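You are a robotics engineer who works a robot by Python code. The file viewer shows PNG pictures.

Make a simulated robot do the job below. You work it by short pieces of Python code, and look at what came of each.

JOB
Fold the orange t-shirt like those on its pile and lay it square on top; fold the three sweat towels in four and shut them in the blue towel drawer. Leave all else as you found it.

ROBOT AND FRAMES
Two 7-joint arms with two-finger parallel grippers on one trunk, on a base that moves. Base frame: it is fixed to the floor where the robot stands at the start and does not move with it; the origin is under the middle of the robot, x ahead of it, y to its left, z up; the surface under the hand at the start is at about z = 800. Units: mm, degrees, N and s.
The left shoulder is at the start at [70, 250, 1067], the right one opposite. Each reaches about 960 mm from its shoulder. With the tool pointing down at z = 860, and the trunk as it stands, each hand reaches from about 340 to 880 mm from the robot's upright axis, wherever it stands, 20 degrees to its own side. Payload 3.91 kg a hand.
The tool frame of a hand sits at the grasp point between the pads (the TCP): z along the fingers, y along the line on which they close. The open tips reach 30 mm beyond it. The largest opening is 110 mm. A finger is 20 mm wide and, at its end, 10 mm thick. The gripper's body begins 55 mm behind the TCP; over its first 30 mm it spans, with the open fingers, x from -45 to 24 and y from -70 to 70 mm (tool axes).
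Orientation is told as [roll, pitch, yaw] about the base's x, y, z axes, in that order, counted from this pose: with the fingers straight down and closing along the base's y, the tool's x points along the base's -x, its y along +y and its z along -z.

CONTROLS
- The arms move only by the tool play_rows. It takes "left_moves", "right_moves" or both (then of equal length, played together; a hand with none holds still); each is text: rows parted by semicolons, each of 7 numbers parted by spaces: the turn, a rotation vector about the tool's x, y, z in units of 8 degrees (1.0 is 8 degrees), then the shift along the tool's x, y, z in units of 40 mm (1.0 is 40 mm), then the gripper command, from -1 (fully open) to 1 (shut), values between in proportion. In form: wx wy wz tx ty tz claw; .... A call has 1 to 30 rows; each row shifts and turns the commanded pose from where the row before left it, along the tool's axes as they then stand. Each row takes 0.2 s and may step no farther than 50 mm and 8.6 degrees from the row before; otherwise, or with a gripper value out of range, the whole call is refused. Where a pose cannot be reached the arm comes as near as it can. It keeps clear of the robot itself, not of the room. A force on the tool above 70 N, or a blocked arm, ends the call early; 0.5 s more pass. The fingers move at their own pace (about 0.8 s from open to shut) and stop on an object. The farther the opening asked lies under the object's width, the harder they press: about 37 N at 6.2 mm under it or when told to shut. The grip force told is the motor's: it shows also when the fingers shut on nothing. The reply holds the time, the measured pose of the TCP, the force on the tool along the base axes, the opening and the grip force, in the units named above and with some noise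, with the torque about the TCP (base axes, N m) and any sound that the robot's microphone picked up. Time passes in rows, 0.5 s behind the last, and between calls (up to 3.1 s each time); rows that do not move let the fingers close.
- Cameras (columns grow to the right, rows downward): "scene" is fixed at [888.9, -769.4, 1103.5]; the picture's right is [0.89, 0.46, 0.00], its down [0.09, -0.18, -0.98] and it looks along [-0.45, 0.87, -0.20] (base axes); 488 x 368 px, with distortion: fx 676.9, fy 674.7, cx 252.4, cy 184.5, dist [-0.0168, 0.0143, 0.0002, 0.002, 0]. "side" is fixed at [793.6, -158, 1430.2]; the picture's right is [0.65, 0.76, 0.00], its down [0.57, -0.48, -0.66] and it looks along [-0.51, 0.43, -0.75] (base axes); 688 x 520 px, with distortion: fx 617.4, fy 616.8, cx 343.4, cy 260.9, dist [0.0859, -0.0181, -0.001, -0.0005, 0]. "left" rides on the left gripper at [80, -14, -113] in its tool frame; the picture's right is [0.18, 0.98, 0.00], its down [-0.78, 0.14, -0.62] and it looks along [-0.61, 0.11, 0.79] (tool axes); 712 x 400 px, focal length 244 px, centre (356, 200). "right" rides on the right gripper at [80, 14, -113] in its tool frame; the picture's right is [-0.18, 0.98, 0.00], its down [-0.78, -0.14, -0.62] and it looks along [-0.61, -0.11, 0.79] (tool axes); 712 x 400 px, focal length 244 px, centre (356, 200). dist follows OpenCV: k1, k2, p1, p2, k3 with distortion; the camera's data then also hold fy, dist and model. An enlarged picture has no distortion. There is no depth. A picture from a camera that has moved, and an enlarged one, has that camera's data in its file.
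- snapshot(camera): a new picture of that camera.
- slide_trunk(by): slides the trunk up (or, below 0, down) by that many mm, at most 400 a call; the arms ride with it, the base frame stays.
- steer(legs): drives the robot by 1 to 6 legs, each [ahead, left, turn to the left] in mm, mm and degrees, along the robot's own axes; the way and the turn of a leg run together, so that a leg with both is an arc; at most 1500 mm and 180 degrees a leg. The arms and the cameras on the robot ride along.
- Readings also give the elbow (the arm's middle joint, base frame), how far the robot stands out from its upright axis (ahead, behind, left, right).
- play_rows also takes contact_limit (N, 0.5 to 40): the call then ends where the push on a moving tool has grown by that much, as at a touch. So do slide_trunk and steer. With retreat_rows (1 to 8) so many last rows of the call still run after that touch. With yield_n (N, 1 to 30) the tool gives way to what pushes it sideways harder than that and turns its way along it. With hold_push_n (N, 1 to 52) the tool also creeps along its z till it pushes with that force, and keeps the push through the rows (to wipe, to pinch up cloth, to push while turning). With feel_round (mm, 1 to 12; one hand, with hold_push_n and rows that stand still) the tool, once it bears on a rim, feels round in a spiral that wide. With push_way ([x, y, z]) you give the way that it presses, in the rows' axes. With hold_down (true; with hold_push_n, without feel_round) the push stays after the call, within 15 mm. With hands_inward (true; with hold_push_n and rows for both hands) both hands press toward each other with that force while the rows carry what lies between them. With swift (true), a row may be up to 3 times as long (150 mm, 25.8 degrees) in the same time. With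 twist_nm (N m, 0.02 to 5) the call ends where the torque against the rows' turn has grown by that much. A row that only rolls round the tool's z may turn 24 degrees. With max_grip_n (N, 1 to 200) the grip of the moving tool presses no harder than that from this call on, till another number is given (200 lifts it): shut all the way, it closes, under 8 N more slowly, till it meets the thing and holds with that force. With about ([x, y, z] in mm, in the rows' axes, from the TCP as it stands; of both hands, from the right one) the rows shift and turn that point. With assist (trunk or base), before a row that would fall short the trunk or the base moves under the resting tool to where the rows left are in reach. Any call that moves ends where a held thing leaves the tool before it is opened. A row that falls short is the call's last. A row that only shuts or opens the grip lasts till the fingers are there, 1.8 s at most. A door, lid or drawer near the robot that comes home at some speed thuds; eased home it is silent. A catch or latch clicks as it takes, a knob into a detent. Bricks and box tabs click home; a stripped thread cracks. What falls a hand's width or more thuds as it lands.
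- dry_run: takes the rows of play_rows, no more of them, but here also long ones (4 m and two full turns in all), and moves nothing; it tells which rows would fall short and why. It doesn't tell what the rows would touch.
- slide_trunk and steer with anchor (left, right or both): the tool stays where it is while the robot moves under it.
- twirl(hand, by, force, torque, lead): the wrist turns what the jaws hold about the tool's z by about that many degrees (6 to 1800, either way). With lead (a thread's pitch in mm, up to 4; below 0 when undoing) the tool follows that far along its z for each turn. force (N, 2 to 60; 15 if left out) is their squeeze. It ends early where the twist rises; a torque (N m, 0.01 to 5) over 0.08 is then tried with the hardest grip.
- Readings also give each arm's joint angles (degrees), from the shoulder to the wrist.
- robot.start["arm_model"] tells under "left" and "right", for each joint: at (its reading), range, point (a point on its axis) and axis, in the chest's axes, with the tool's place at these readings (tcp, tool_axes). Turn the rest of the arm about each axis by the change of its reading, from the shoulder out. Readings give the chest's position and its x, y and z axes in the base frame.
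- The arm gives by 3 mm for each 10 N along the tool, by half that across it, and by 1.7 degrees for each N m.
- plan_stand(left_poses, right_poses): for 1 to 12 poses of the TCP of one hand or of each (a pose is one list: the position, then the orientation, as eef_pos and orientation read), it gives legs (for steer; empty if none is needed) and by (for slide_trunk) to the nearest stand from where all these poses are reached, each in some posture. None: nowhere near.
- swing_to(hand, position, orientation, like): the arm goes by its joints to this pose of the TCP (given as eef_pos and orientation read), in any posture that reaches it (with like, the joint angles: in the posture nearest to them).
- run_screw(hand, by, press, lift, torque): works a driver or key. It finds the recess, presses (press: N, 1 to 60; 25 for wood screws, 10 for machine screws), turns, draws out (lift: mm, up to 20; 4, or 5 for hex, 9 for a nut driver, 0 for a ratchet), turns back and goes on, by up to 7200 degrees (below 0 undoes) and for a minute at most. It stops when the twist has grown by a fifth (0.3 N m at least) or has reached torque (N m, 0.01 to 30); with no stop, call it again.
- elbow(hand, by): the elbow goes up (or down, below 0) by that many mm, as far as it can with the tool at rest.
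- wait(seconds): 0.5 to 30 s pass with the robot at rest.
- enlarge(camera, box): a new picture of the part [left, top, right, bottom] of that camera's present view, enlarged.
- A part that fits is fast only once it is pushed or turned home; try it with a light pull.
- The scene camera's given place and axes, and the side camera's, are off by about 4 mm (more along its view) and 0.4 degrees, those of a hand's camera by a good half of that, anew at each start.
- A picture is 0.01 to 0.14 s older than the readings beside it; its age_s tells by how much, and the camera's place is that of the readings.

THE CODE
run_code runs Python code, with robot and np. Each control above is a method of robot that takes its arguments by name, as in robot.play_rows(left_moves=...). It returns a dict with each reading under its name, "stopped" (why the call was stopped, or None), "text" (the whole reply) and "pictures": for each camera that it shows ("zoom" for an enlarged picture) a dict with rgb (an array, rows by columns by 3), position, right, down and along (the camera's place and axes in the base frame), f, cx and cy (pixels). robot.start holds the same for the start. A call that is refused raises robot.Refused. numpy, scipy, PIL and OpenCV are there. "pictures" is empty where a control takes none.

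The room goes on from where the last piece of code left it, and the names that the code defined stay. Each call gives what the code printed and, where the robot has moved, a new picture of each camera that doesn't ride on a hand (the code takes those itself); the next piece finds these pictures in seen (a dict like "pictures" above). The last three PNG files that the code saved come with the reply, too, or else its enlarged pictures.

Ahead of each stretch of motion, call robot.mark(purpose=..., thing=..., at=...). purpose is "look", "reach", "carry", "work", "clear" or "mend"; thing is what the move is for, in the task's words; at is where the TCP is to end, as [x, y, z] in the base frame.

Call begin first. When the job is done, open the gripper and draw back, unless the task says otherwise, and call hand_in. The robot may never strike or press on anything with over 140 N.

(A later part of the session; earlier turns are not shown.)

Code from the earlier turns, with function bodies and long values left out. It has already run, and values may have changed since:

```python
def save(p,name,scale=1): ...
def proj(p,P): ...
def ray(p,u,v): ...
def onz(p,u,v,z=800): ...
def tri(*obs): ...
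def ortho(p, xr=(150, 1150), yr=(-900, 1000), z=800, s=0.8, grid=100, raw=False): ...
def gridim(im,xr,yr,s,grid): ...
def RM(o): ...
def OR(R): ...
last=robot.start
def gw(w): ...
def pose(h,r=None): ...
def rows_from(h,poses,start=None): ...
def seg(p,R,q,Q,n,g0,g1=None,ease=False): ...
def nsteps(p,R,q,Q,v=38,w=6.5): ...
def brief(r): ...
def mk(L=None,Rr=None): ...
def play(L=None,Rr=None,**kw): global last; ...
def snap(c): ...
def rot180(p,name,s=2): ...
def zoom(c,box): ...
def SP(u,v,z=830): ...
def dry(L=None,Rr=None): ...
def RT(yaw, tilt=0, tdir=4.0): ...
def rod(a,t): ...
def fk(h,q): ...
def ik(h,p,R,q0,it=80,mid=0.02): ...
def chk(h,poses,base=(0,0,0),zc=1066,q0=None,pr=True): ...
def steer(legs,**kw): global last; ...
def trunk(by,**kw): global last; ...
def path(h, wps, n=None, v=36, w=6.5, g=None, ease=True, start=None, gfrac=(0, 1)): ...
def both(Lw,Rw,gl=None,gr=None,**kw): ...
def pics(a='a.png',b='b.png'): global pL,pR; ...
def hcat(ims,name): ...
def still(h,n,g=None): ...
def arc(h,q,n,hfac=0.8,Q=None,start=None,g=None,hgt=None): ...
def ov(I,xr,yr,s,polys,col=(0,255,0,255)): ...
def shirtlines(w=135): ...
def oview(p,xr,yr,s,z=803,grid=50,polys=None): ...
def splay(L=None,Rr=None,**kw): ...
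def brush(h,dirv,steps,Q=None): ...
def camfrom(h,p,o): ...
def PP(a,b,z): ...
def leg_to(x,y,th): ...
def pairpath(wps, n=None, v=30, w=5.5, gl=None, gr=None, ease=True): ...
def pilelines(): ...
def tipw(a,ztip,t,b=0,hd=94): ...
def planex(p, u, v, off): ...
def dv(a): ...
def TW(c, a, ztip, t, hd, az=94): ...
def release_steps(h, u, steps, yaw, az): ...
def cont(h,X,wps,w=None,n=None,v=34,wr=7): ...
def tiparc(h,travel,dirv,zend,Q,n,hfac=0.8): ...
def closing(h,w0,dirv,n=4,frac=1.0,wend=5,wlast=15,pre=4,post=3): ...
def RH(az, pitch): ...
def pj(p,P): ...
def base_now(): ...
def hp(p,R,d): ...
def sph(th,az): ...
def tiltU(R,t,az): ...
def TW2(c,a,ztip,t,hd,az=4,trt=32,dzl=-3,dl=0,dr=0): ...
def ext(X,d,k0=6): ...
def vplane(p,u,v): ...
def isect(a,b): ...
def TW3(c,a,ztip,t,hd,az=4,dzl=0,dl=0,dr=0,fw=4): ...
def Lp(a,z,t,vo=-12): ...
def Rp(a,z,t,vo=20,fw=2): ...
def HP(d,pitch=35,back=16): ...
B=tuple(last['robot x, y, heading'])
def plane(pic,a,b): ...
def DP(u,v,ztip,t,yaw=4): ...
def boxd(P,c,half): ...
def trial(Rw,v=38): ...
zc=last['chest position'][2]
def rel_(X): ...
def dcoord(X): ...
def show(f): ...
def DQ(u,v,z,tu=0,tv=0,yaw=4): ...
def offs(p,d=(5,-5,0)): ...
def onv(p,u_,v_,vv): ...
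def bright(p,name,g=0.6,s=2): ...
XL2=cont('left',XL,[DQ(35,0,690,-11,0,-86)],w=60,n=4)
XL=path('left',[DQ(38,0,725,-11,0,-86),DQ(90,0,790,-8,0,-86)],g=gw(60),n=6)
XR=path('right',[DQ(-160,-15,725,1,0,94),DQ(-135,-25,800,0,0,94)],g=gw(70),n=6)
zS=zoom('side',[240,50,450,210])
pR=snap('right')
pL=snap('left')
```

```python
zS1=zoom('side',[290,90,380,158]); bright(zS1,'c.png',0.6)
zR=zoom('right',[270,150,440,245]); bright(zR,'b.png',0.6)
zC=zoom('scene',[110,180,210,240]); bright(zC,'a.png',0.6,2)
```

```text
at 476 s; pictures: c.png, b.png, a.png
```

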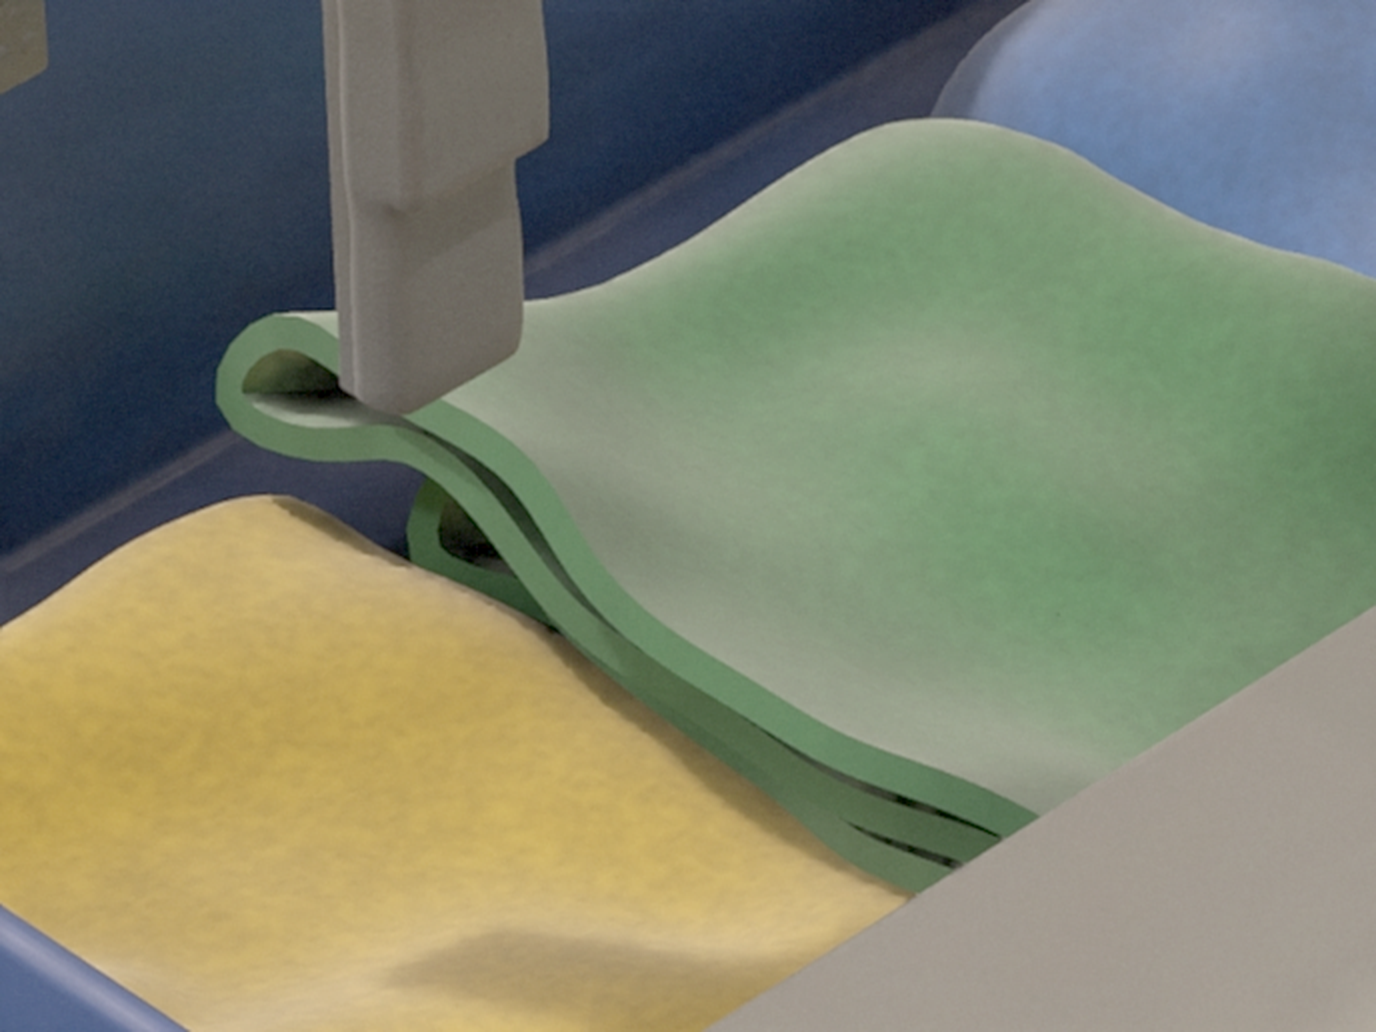

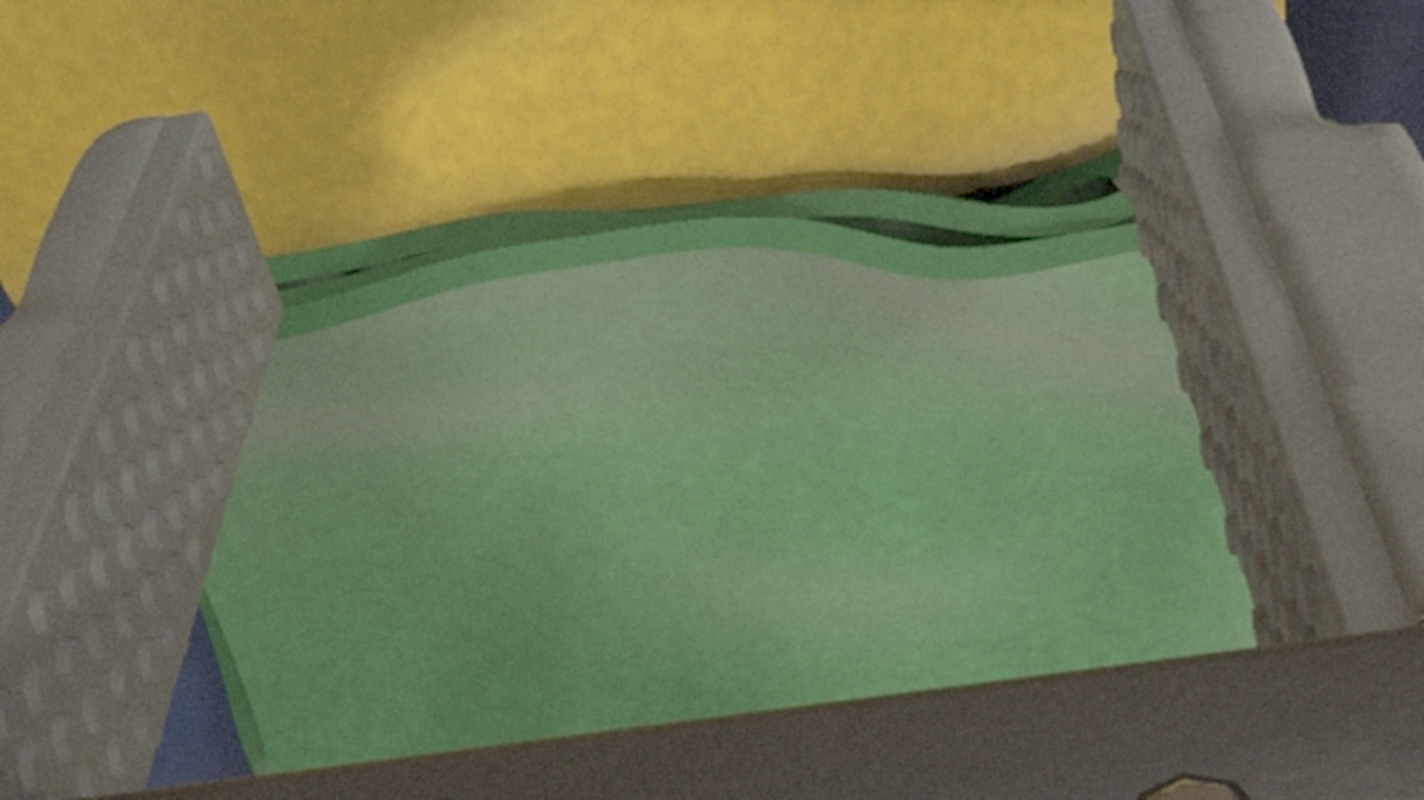

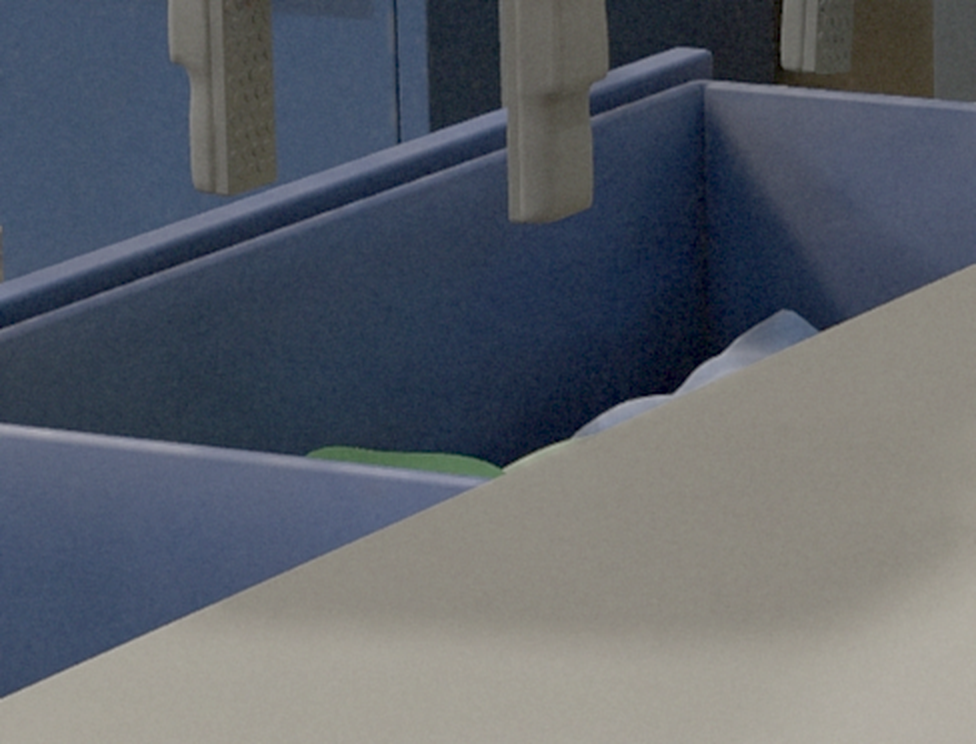

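```python
print('front face check', np.round(dcoord(onz(pR,1088/2,5/2,765))), np.round(dcoord(onz(pL,200/2,3/2,765))), np.round(dcoord(onz(pL,393/2,432/2,765))))
LW=[DQ(70,-90,803,-3,14,-86),DQ(40,-168,792,0,27,-86),DQ(25,-178,758,0,32,-86),DQ(22,-172,737,0,32,-86)]
XL=path('left',LW,g=gw(6),v=28)
n=len(XL)
XR=path('right',[(np.array([40.,330,880]),RT(90,0,4)),(np.array([50.,230,930]),RT(80,0,4))],g=gw(80),n=n)
print(n,dry(XL,XR))
XP=cont('left',XL,[DQ(22,124,737,0,32,-86)],w=6,n=14)
print(dry(XP,XR+[XR[-1]]*14))
_=chk('left',[(x[0],x[1]) for x in XP[::3]]+[XP[-1][:2]],B,zc)
_=chk('right',[(x[0],x[1]) for x in XR[::4]]+[XR[-1][:2]],B,zc)
```

```text
front face check [-145. -200.  765.] [-142.  147.  765.] [-143.  -24.  765.]
10 every row is in reach
every row is in reach
   l [ 35. 605. 823.] q [  62    7 -111  105   51  -70   21] err 0 0 margin 30 j2 elbow [ 102.  978. 1109.]
   l [-40. 581. 832.] q [  54   -1 -113  110   35  -90   33] err 0 0 margin 22 j2 elbow [  73.  921. 1061.]
   l [-124.  544.  820.] q [  41  -13 -121  105   20 -107   39] err 0 0 margin 8 j6 elbow [   7.  839. 1006.]
   l [-131.  523.  762.] q [  25   -9 -116   93   -2 -104   25] err 0 0 margin 11 j6 elbow [-84. 856. 944.]
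   l [-81. 527. 762.] q [  22   -5 -106   92   -8 -100   15] err 0 0 margin 15 j6 elbow [-100.  881.  933.]
   l [ -9. 532. 762.] q [ 23  -4 -98  91  -8 -95   7] err 0 0 margin 19 j2 elbow [-85. 894. 938.]
   l [ 67. 537. 762.] q [ 28  -3 -92  86  -4 -90   3] err 0 0 margin 20 j2 elbow [-55. 899. 952.]
   l [133. 542. 762.] q [ 33  -4 -89  80   1 -84  -1] err 0 0 margin 19 j2 elbow [-27. 898. 969.]
   l [164. 544. 762.] q [ 35  -4 -88  77   3 -82  -2] err 0 0 margin 19 j2 elbow [-13. 895. 979.]
   r [ 41. 370. 839.] q [  70   68 -122  127   49  -58  -16] err 0 0 margin 17 j4 elbow [ -40.   75. 1237.]
   r [ 40. 313. 892.] q [  78   82 -122  131   57  -60  -26] err 0 0 margin 13 j4 elbow [-119.   42. 1276.]
   r [ 48. 242. 926.] q [  83   93 -119  128   66  -63  -37] err 0 0 margin 16 j4 elbow [-198.   30. 1294.]
   r [ 50. 230. 930.] q [  83   95 -118  127   68  -63  -39] err 0 0 margin 17 j4 elbow [-208.   29. 1295.]
at 476 s; pictures: scene, side
```

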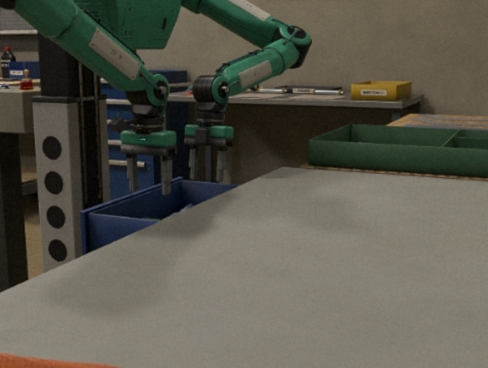

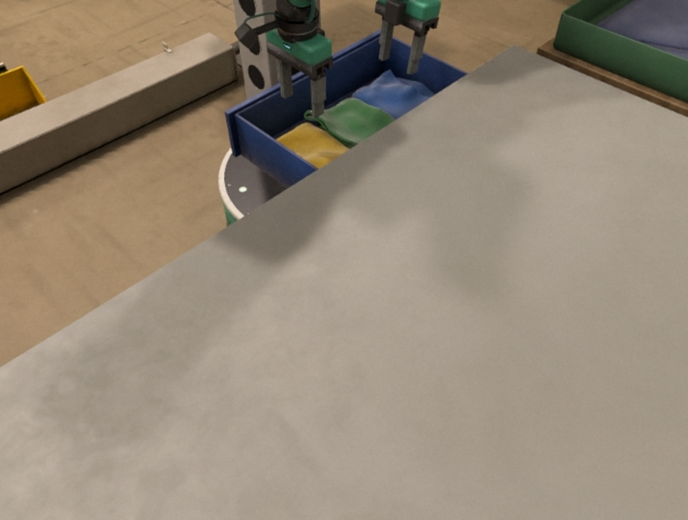

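```python
XL=path('left',LW,g=gw(6),v=28); n=len(XL)
XR=path('right',[(np.array([40.,340,875]),RT(94,0,4)),(np.array([50.,285,915]),RT(94,0,4))],g=gw(80),n=n)
robot.mark(purpose='reach',thing='blue towel drawer',at=[float(a) for a in XL[-1][0]])
r=splay(XL,XR)
zS=zoom('side',[200,0,480,210]); bright(zS,'c.png',0.7)
pL=snap('left'); bright(pL,'a.png',0.7); pR=snap('right'); bright(pR,'b.png',0.7)
```

```text
t=480.8 stop=None
 l p=[-131.6  524.2  763.1] o=[ 31.9   0.1 -86.1] F=[-2.4  1.4 -0.2] w=6.4 gf=0.0 q=[-15  -4 -77  93 -47 -86 -14]
 r p=[ 50.4 285.8 915.4] o=[ 0.   0.2 93.9] F=[-0.3 -0.3  0. ] w=78.7 gf=0.0 q=[  81   87 -120  131   62  -62  -39]
at 481 s; pictures: scene, side, c.png, a.png, b.png
```

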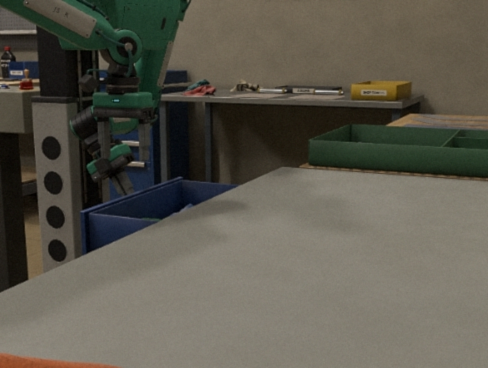

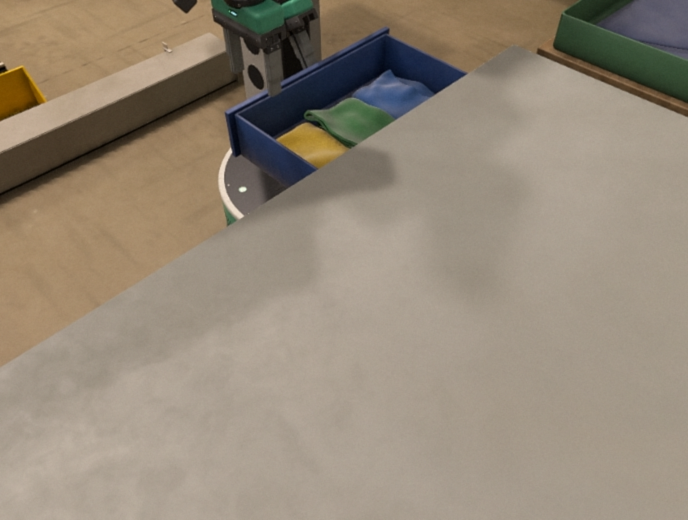

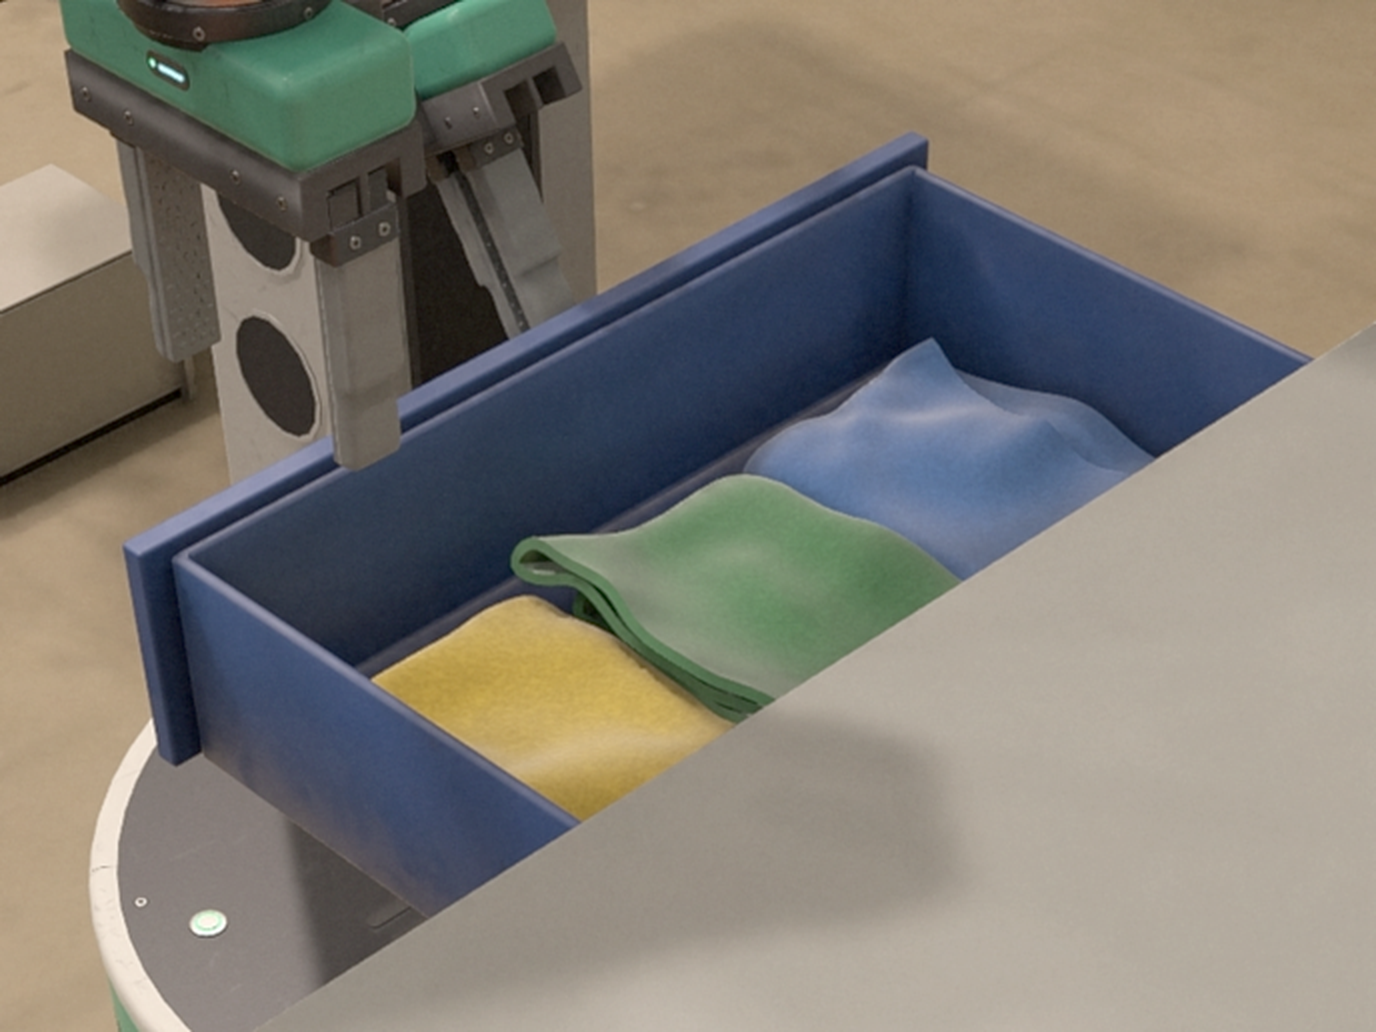

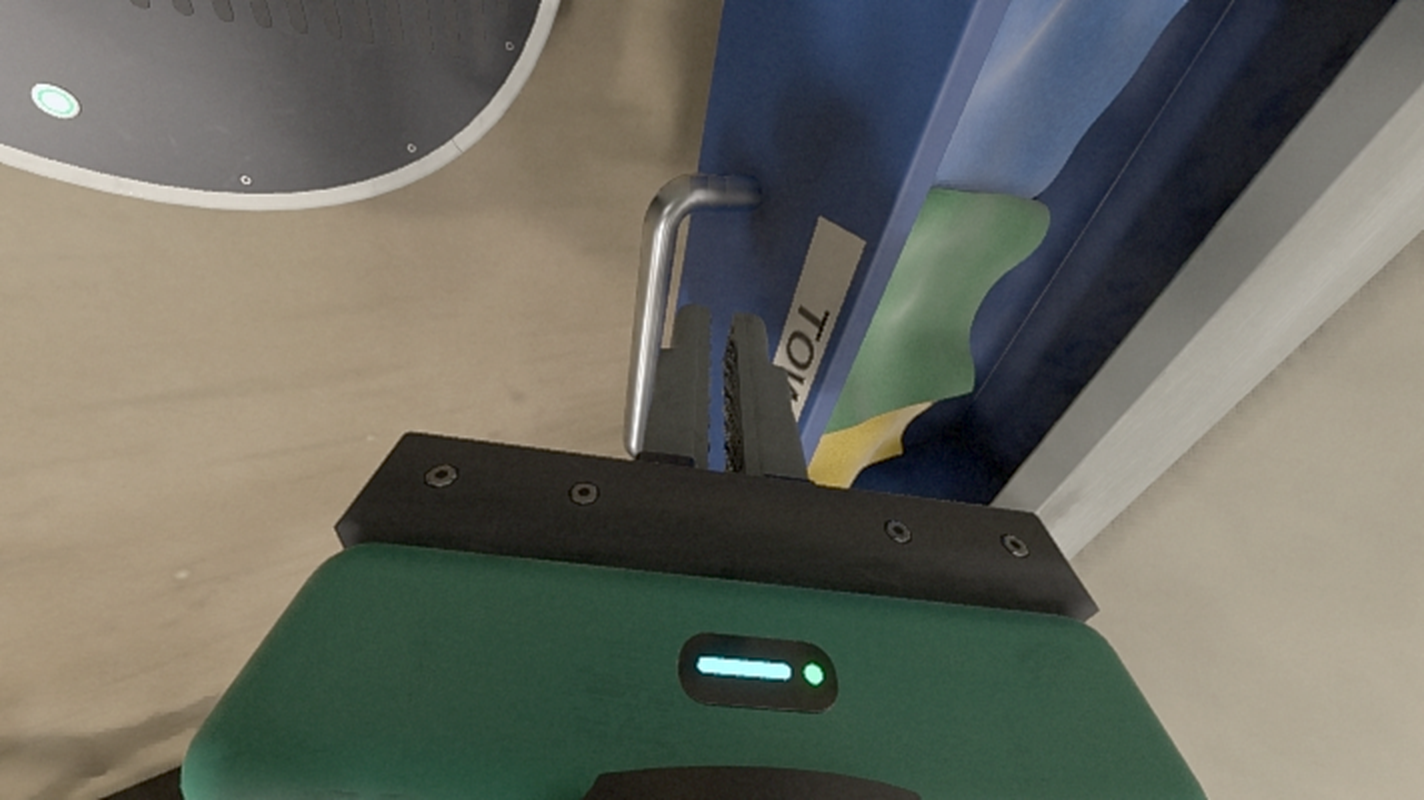

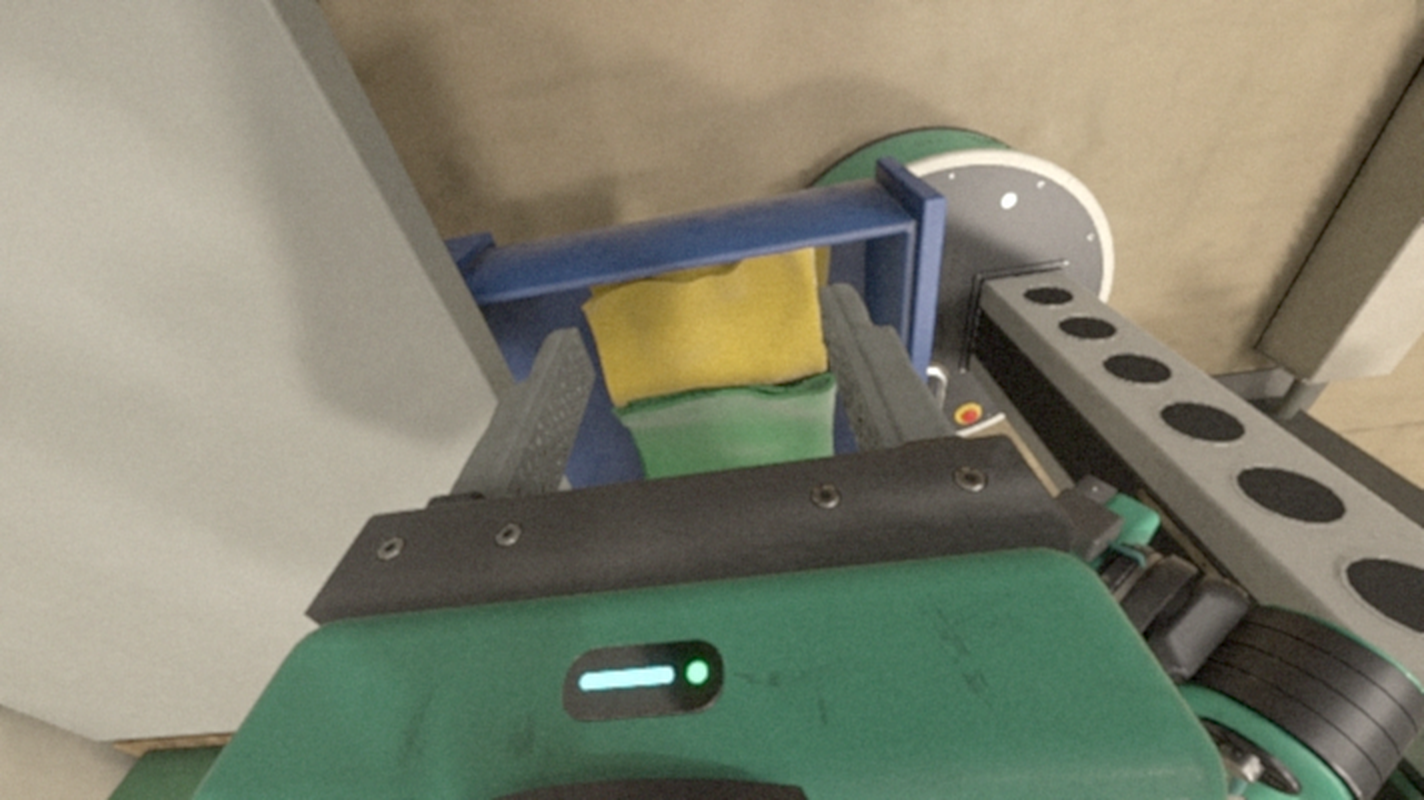

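```python
o=tri((offs(zS),530/2,538/2),(pR,826/2,380/2)); print('green top corner',np.round(dcoord(o[0])),o[1])
o=tri((pL,972/2,392/2),(pR,614/2,410/2)); print('green far corner',np.round(dcoord(o[0])),o[1])
zR=zoom('right',[280,120,430,245]); bright(zR,'b.png',0.6)
zL=zoom('left',[400,0,600,250]); bright(zL,'a.png',0.6)
print(last['left_elbow'],last['right_elbow'])
XP=path('left',[DQ(22,-160,737,0,32,-86),DQ(22,100,737,0,32,-86)],g=gw(6),n=18)
print(dry(XP,None)); print([round(dcoord(x[0])[0]) for x in XP])
```

```text
green top corner [-85. -70. 718.] [3.536662445271903, 3.536662445272023]
green far corner [ 85. -79. 726.] [2.046202883474646, 2.0462028834746437]
[-340.8, 873.1, 920.1] [-152.0, 35.9, 1289.1]
every row is in reach
[-179, -167, -154, -140, -124, -107, -89, -71, -52, -34, -16, 2, 19, 35, 50, 63, 75, 84]
at 481 s; pictures: scene, side, b.png, a.png
```

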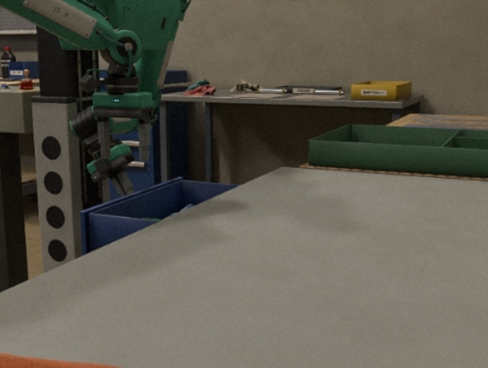

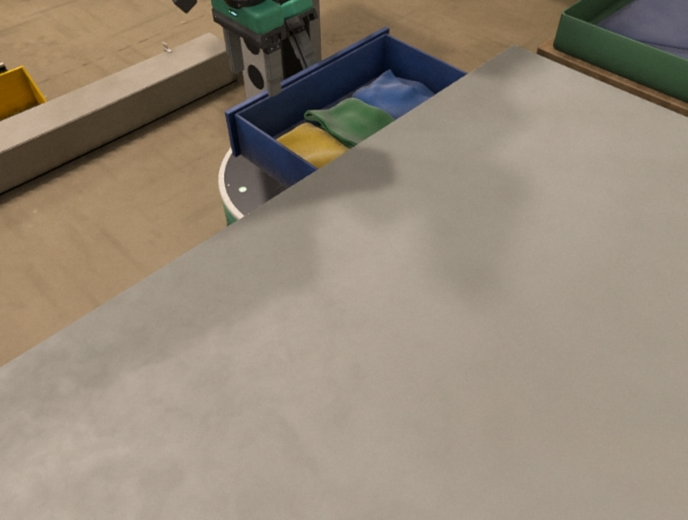

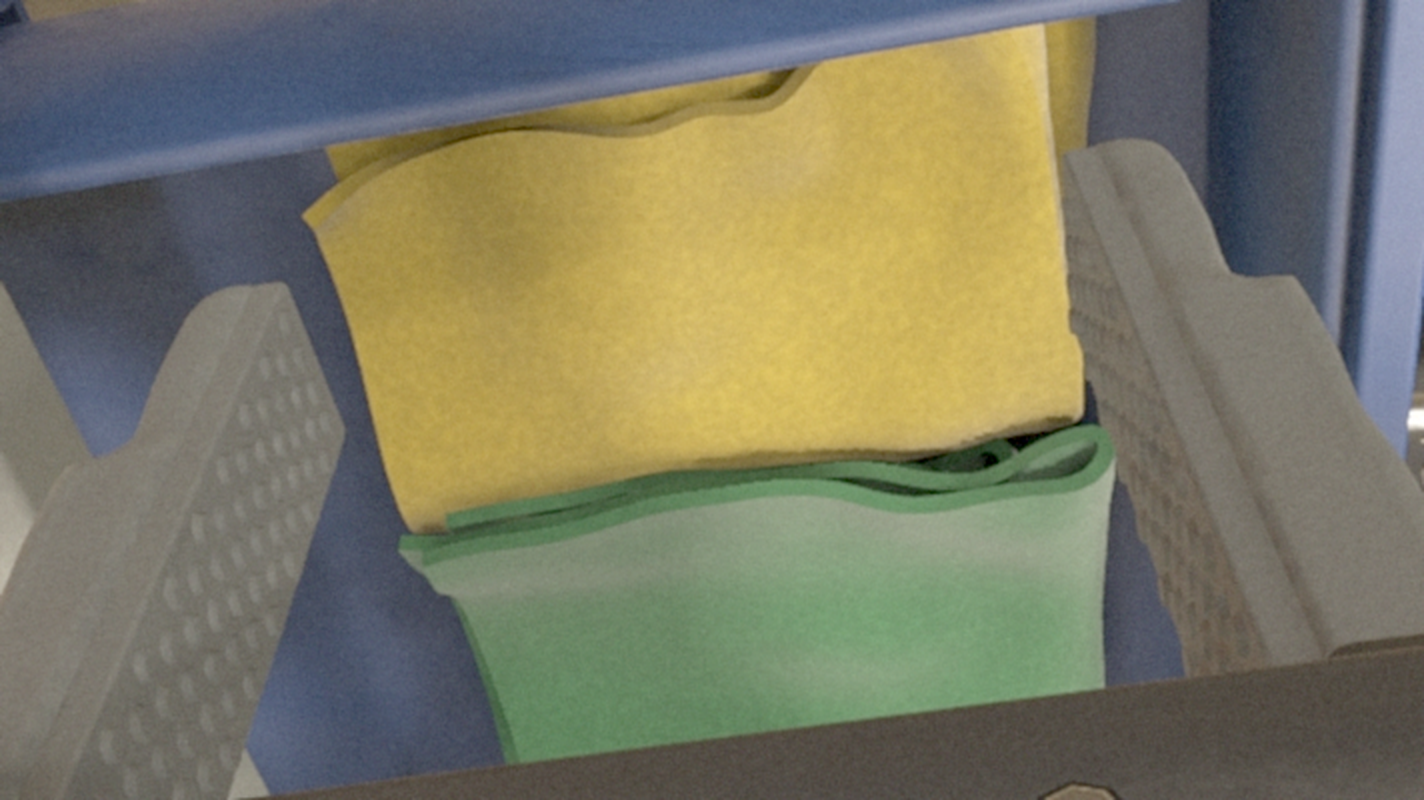

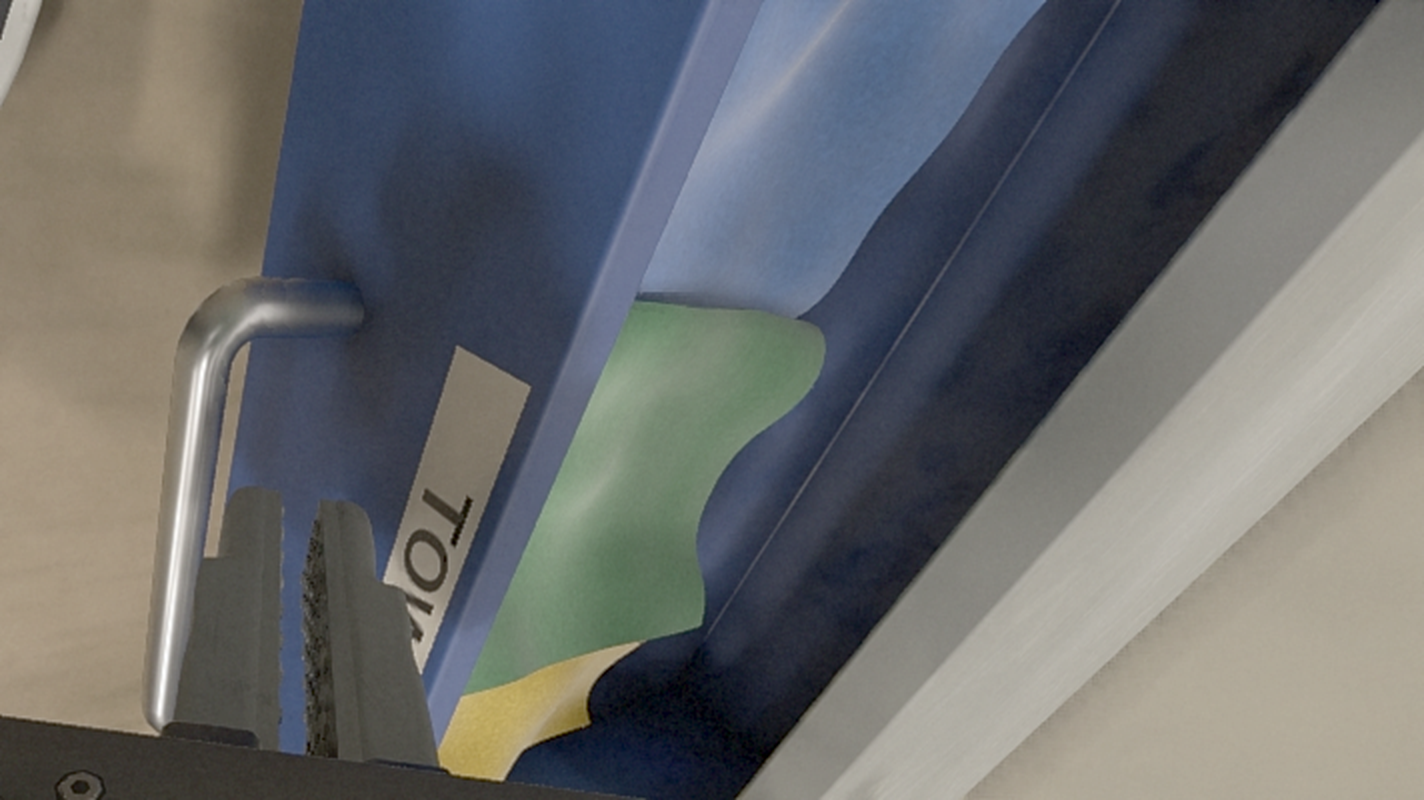

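```python
robot.mark(purpose='work',thing='blue towel drawer',at=[float(a) for a in DQ(22,127,737,0,32,-86)[0]])
r=splay(XP,None)
print(np.round(dcoord(pose('left')[0]+30*pose('left')[1][:,2]),1), last['left_elbow'])
pL=snap('left'); bright(pL,'a.png',0.7); pR=snap('right'); bright(pR,'b.png',0.7)
```

```text
t=484.7 stop=None
 l p=[137.7 540.4 761.4] o=[ 31.3   0.2 -86.2] F=[-8.8 -2.2 -3.1] w=5.4 gf=0.1 q=[ 15  -8 -67  80 -18 -81 -21]
 r p=[ 50.  285.5 915.1] o=[ 0.   0.2 93.9] F=[0.2 0.2 0.1] w=78.7 gf=0.3 q=[  81   87 -120  131   62  -62  -39]
[ 97.  20. 736.] [-131.0, 866.2, 926.0]
at 485 s; pictures: scene, side, a.png, b.png
```

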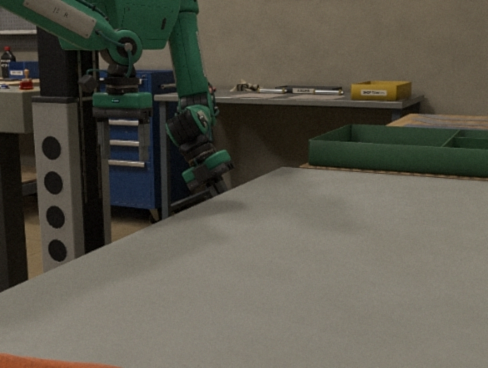

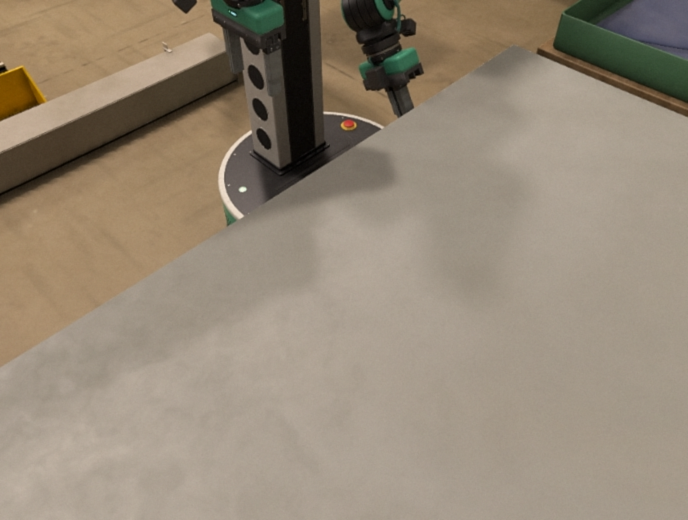

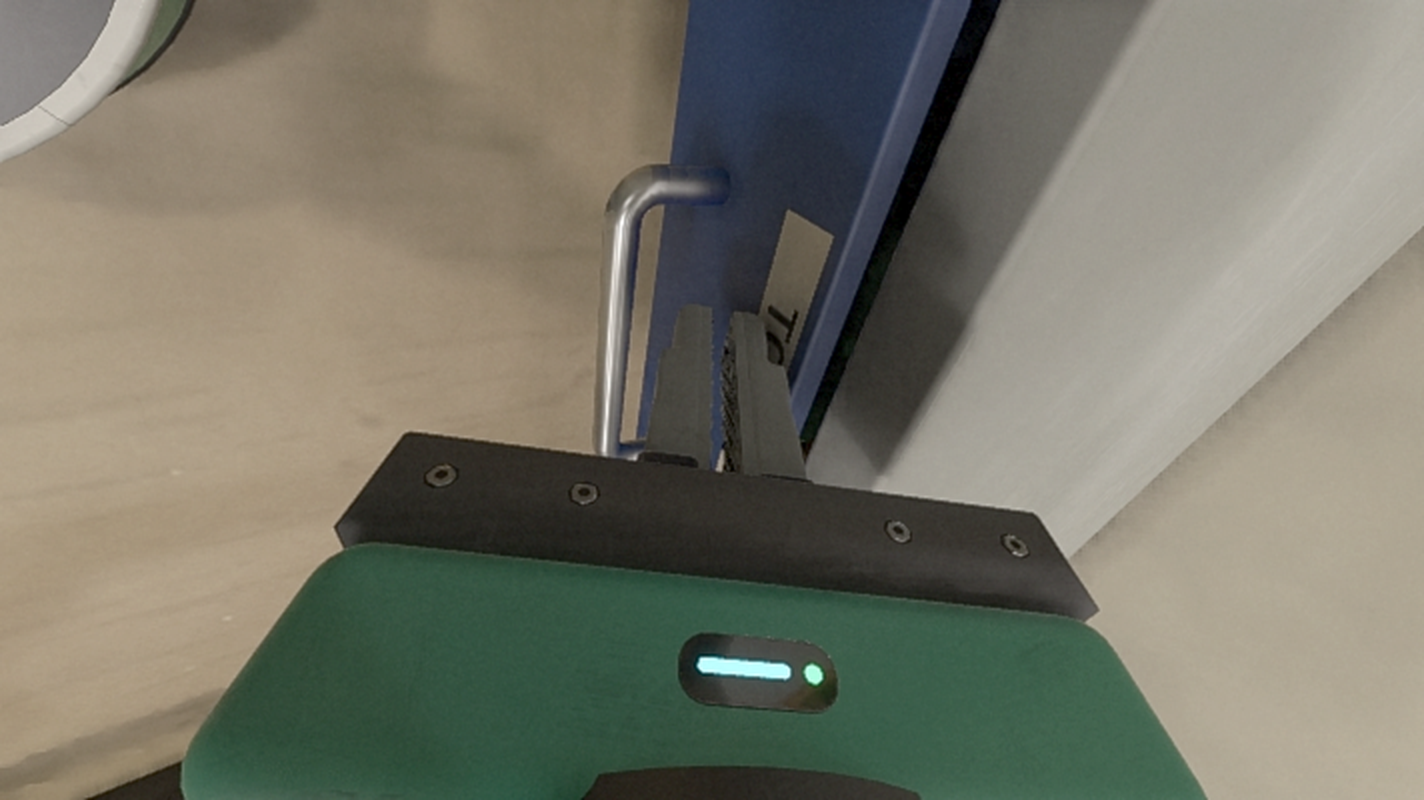

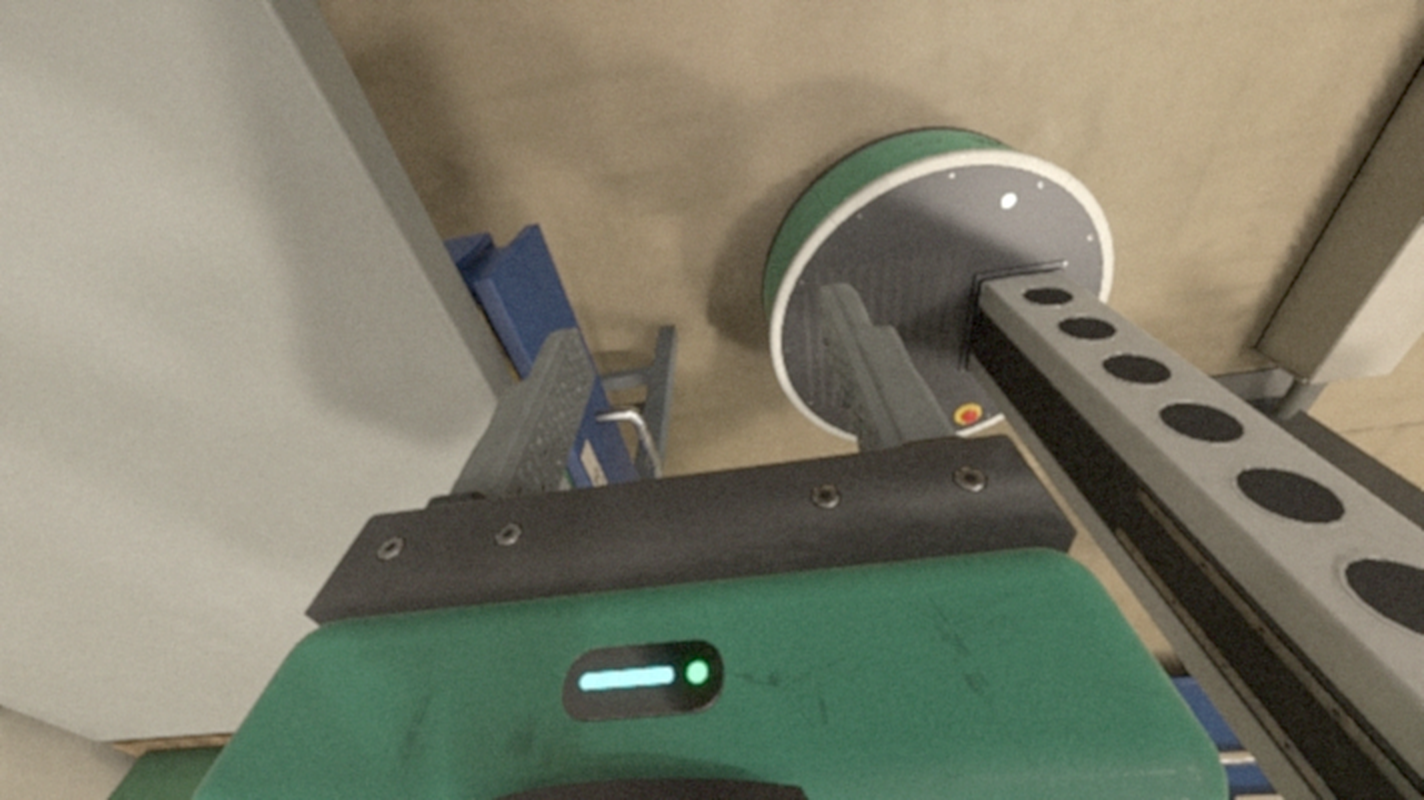

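```python
XP=[DQ(21,95,732,0,36,-86)+(gw(6),),DQ(21,96,726,0,40,-86)+(gw(6),),DQ(21,99,724,0,43,-86)+(gw(6),),DQ(21,106,724,0,43,-86)+(gw(6),),DQ(21,113,724,0,43,-86)+(gw(6),)]
r=splay(XP,None)
print(np.round(dcoord(pose('left')[0]+30*pose('left')[1][:,2]),1))
v0=dcoord(pose('left')[0]+30*pose('left')[1][:,2])[0]
XP=[DQ(21,v0+3*k,724,0,43,-86)+(gw(6),) for k in range(1,10)]
r=splay(XP,None,contact_limit=12)
print(r['text'][:400])
print(np.round(dcoord(pose('left')[0]+30*pose('left')[1][:,2]),1))
pL=snap('left'); bright(pL,'a.png',0.7); zR=zoom('right',[200,90,360,250]); bright(zR,'b.png',0.7)
```

```text
t=486.1 stop=None
 l p=[148.9 543.5 748. ] o=[ 43.7  -0.2 -86. ] F=[-10.5   3.2   3.3] w=6.1 gf=0.0 q=[ 15  -6 -71  76 -30 -74 -12]
 r p=[ 50.1 285.9 915.2] o=[ 0.   0.2 93.9] F=[ 0.1  0.  -0.2] w=78.7 gf=0.1 q=[  81   87 -120  131   62  -62  -39]
[114.  22. 726.]
t=488.0 stop=stopped in row 7 (left hand): the force on the tool changed by as much as was asked; the commanded pose now lies on the row's line, as far along as the tool got
 l p=[160.4 543.2 746.4] o=[ 43.1   0.1 -86. ] F=[-7.6  2.1  2.2] w=6.1 gf=0.1 q=[ 16  -7 -70  74 -29 -74 -13]
 r p=[ 50.  286.  915.6] o=[ 0.   0.2 93.9] F=[0.1 0.1 0.1] w=78.7 gf=0.1 q=[  81   87 -120  131   62  -62  -39]
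  !! heard: thud
t: 488.0
left_eef_pos: [160.4, 543.2, 746.4]
left_orientation: [43.1, 0.1, -86.0]
left_contact_force: [-7.6, 2.1, 2.2]
left_moment: [-0.16, -0.29, -0.16]
left_gripper_width: 6.1
left_grip_force: 0.1
left_joint angles: [16.1, -7.1, -70.4, 74.5, -29.2, -73.8, -12.8]
left_elbow: [-126.2, 868.9, 926.9]
right_eef_pos: [50.0, 286.0, 915.6]
right_orientation: [0.0, 0.2, 93.9]
right_contact_force: [0.1, 0
[125.  21. 724.]
at 488 s; pictures: scene, side, a.png, b.png
```

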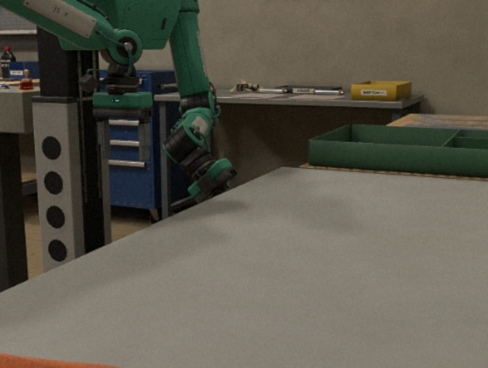

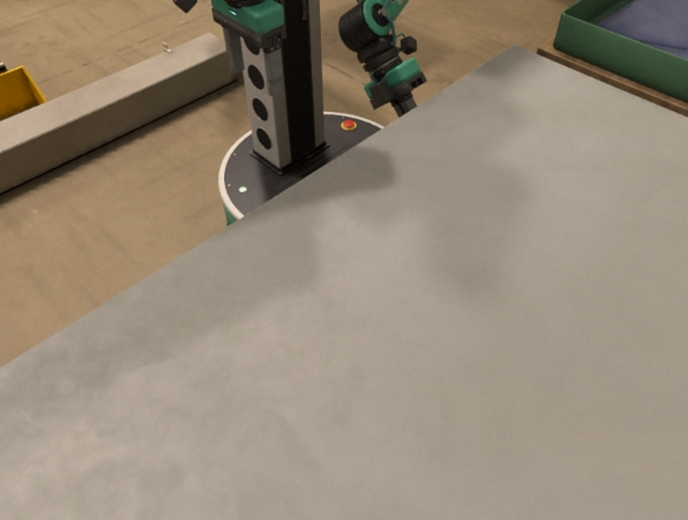

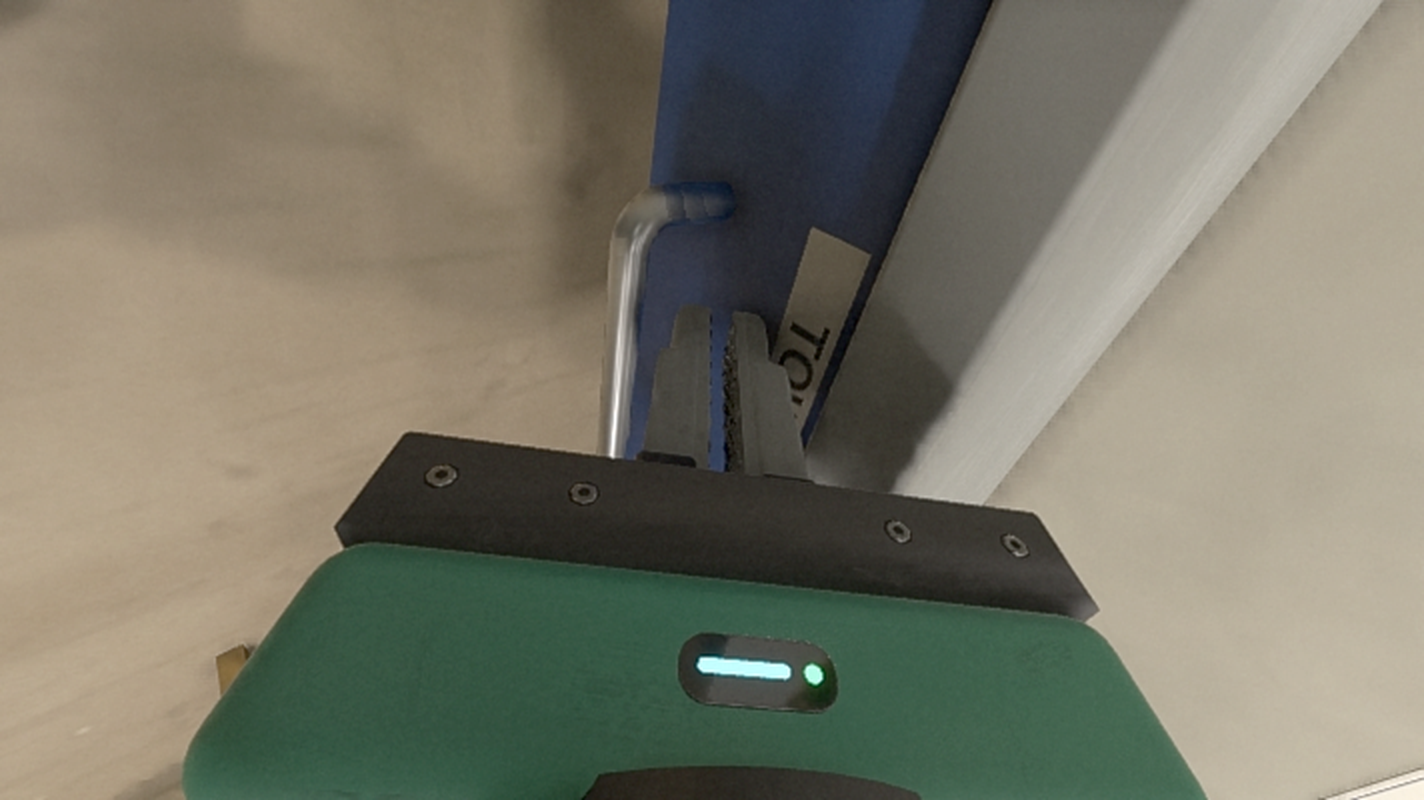

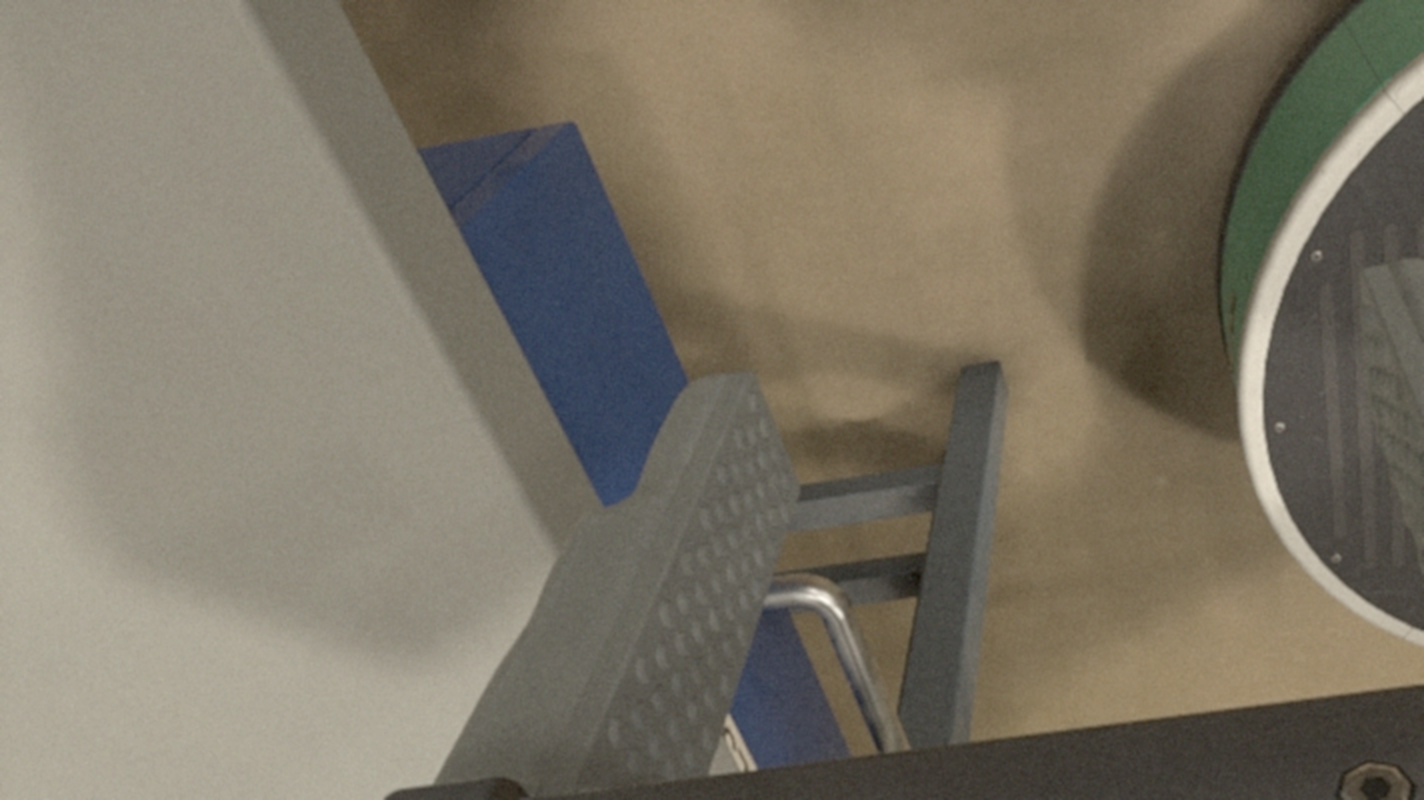

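```python
XL=path('left',[DQ(24,90,740,0,43,-86),DQ(60,20,790,0,35,-86),DQ(150,-20,870,0,22,-86)],g=gw(80),v=30,gfrac=(0.3,1))
robot.mark(purpose='clear',thing='blue towel drawer',at=[float(a) for a in XL[-1][0]])
r=splay(XL,None)
pL=snap('left'); bright(pL,'a.png',0.7)
zR=zoom('right',[200,90,360,250]); bright(zR,'b.png',0.7,1)
pR=snap('right'); bright(pR,'c.png',0.7)
```

```text
t=490.5 stop=None
 l p=[ 17.1 661.7 896.4] o=[ 21.9  -0.2 -85.7] F=[-1.3  1.   0. ] w=80.3 gf=0.0 q=[   5    6  -63  123  -14 -110  -31]
 r p=[ 50.1 285.7 915.2] o=[ 0.   0.2 93.9] F=[-0.3 -0.1 -0.4] w=78.7 gf=0.0 q=[  81   87 -120  131   62  -62  -39]
at 490 s; pictures: scene, side, a.png, b.png, c.png
```

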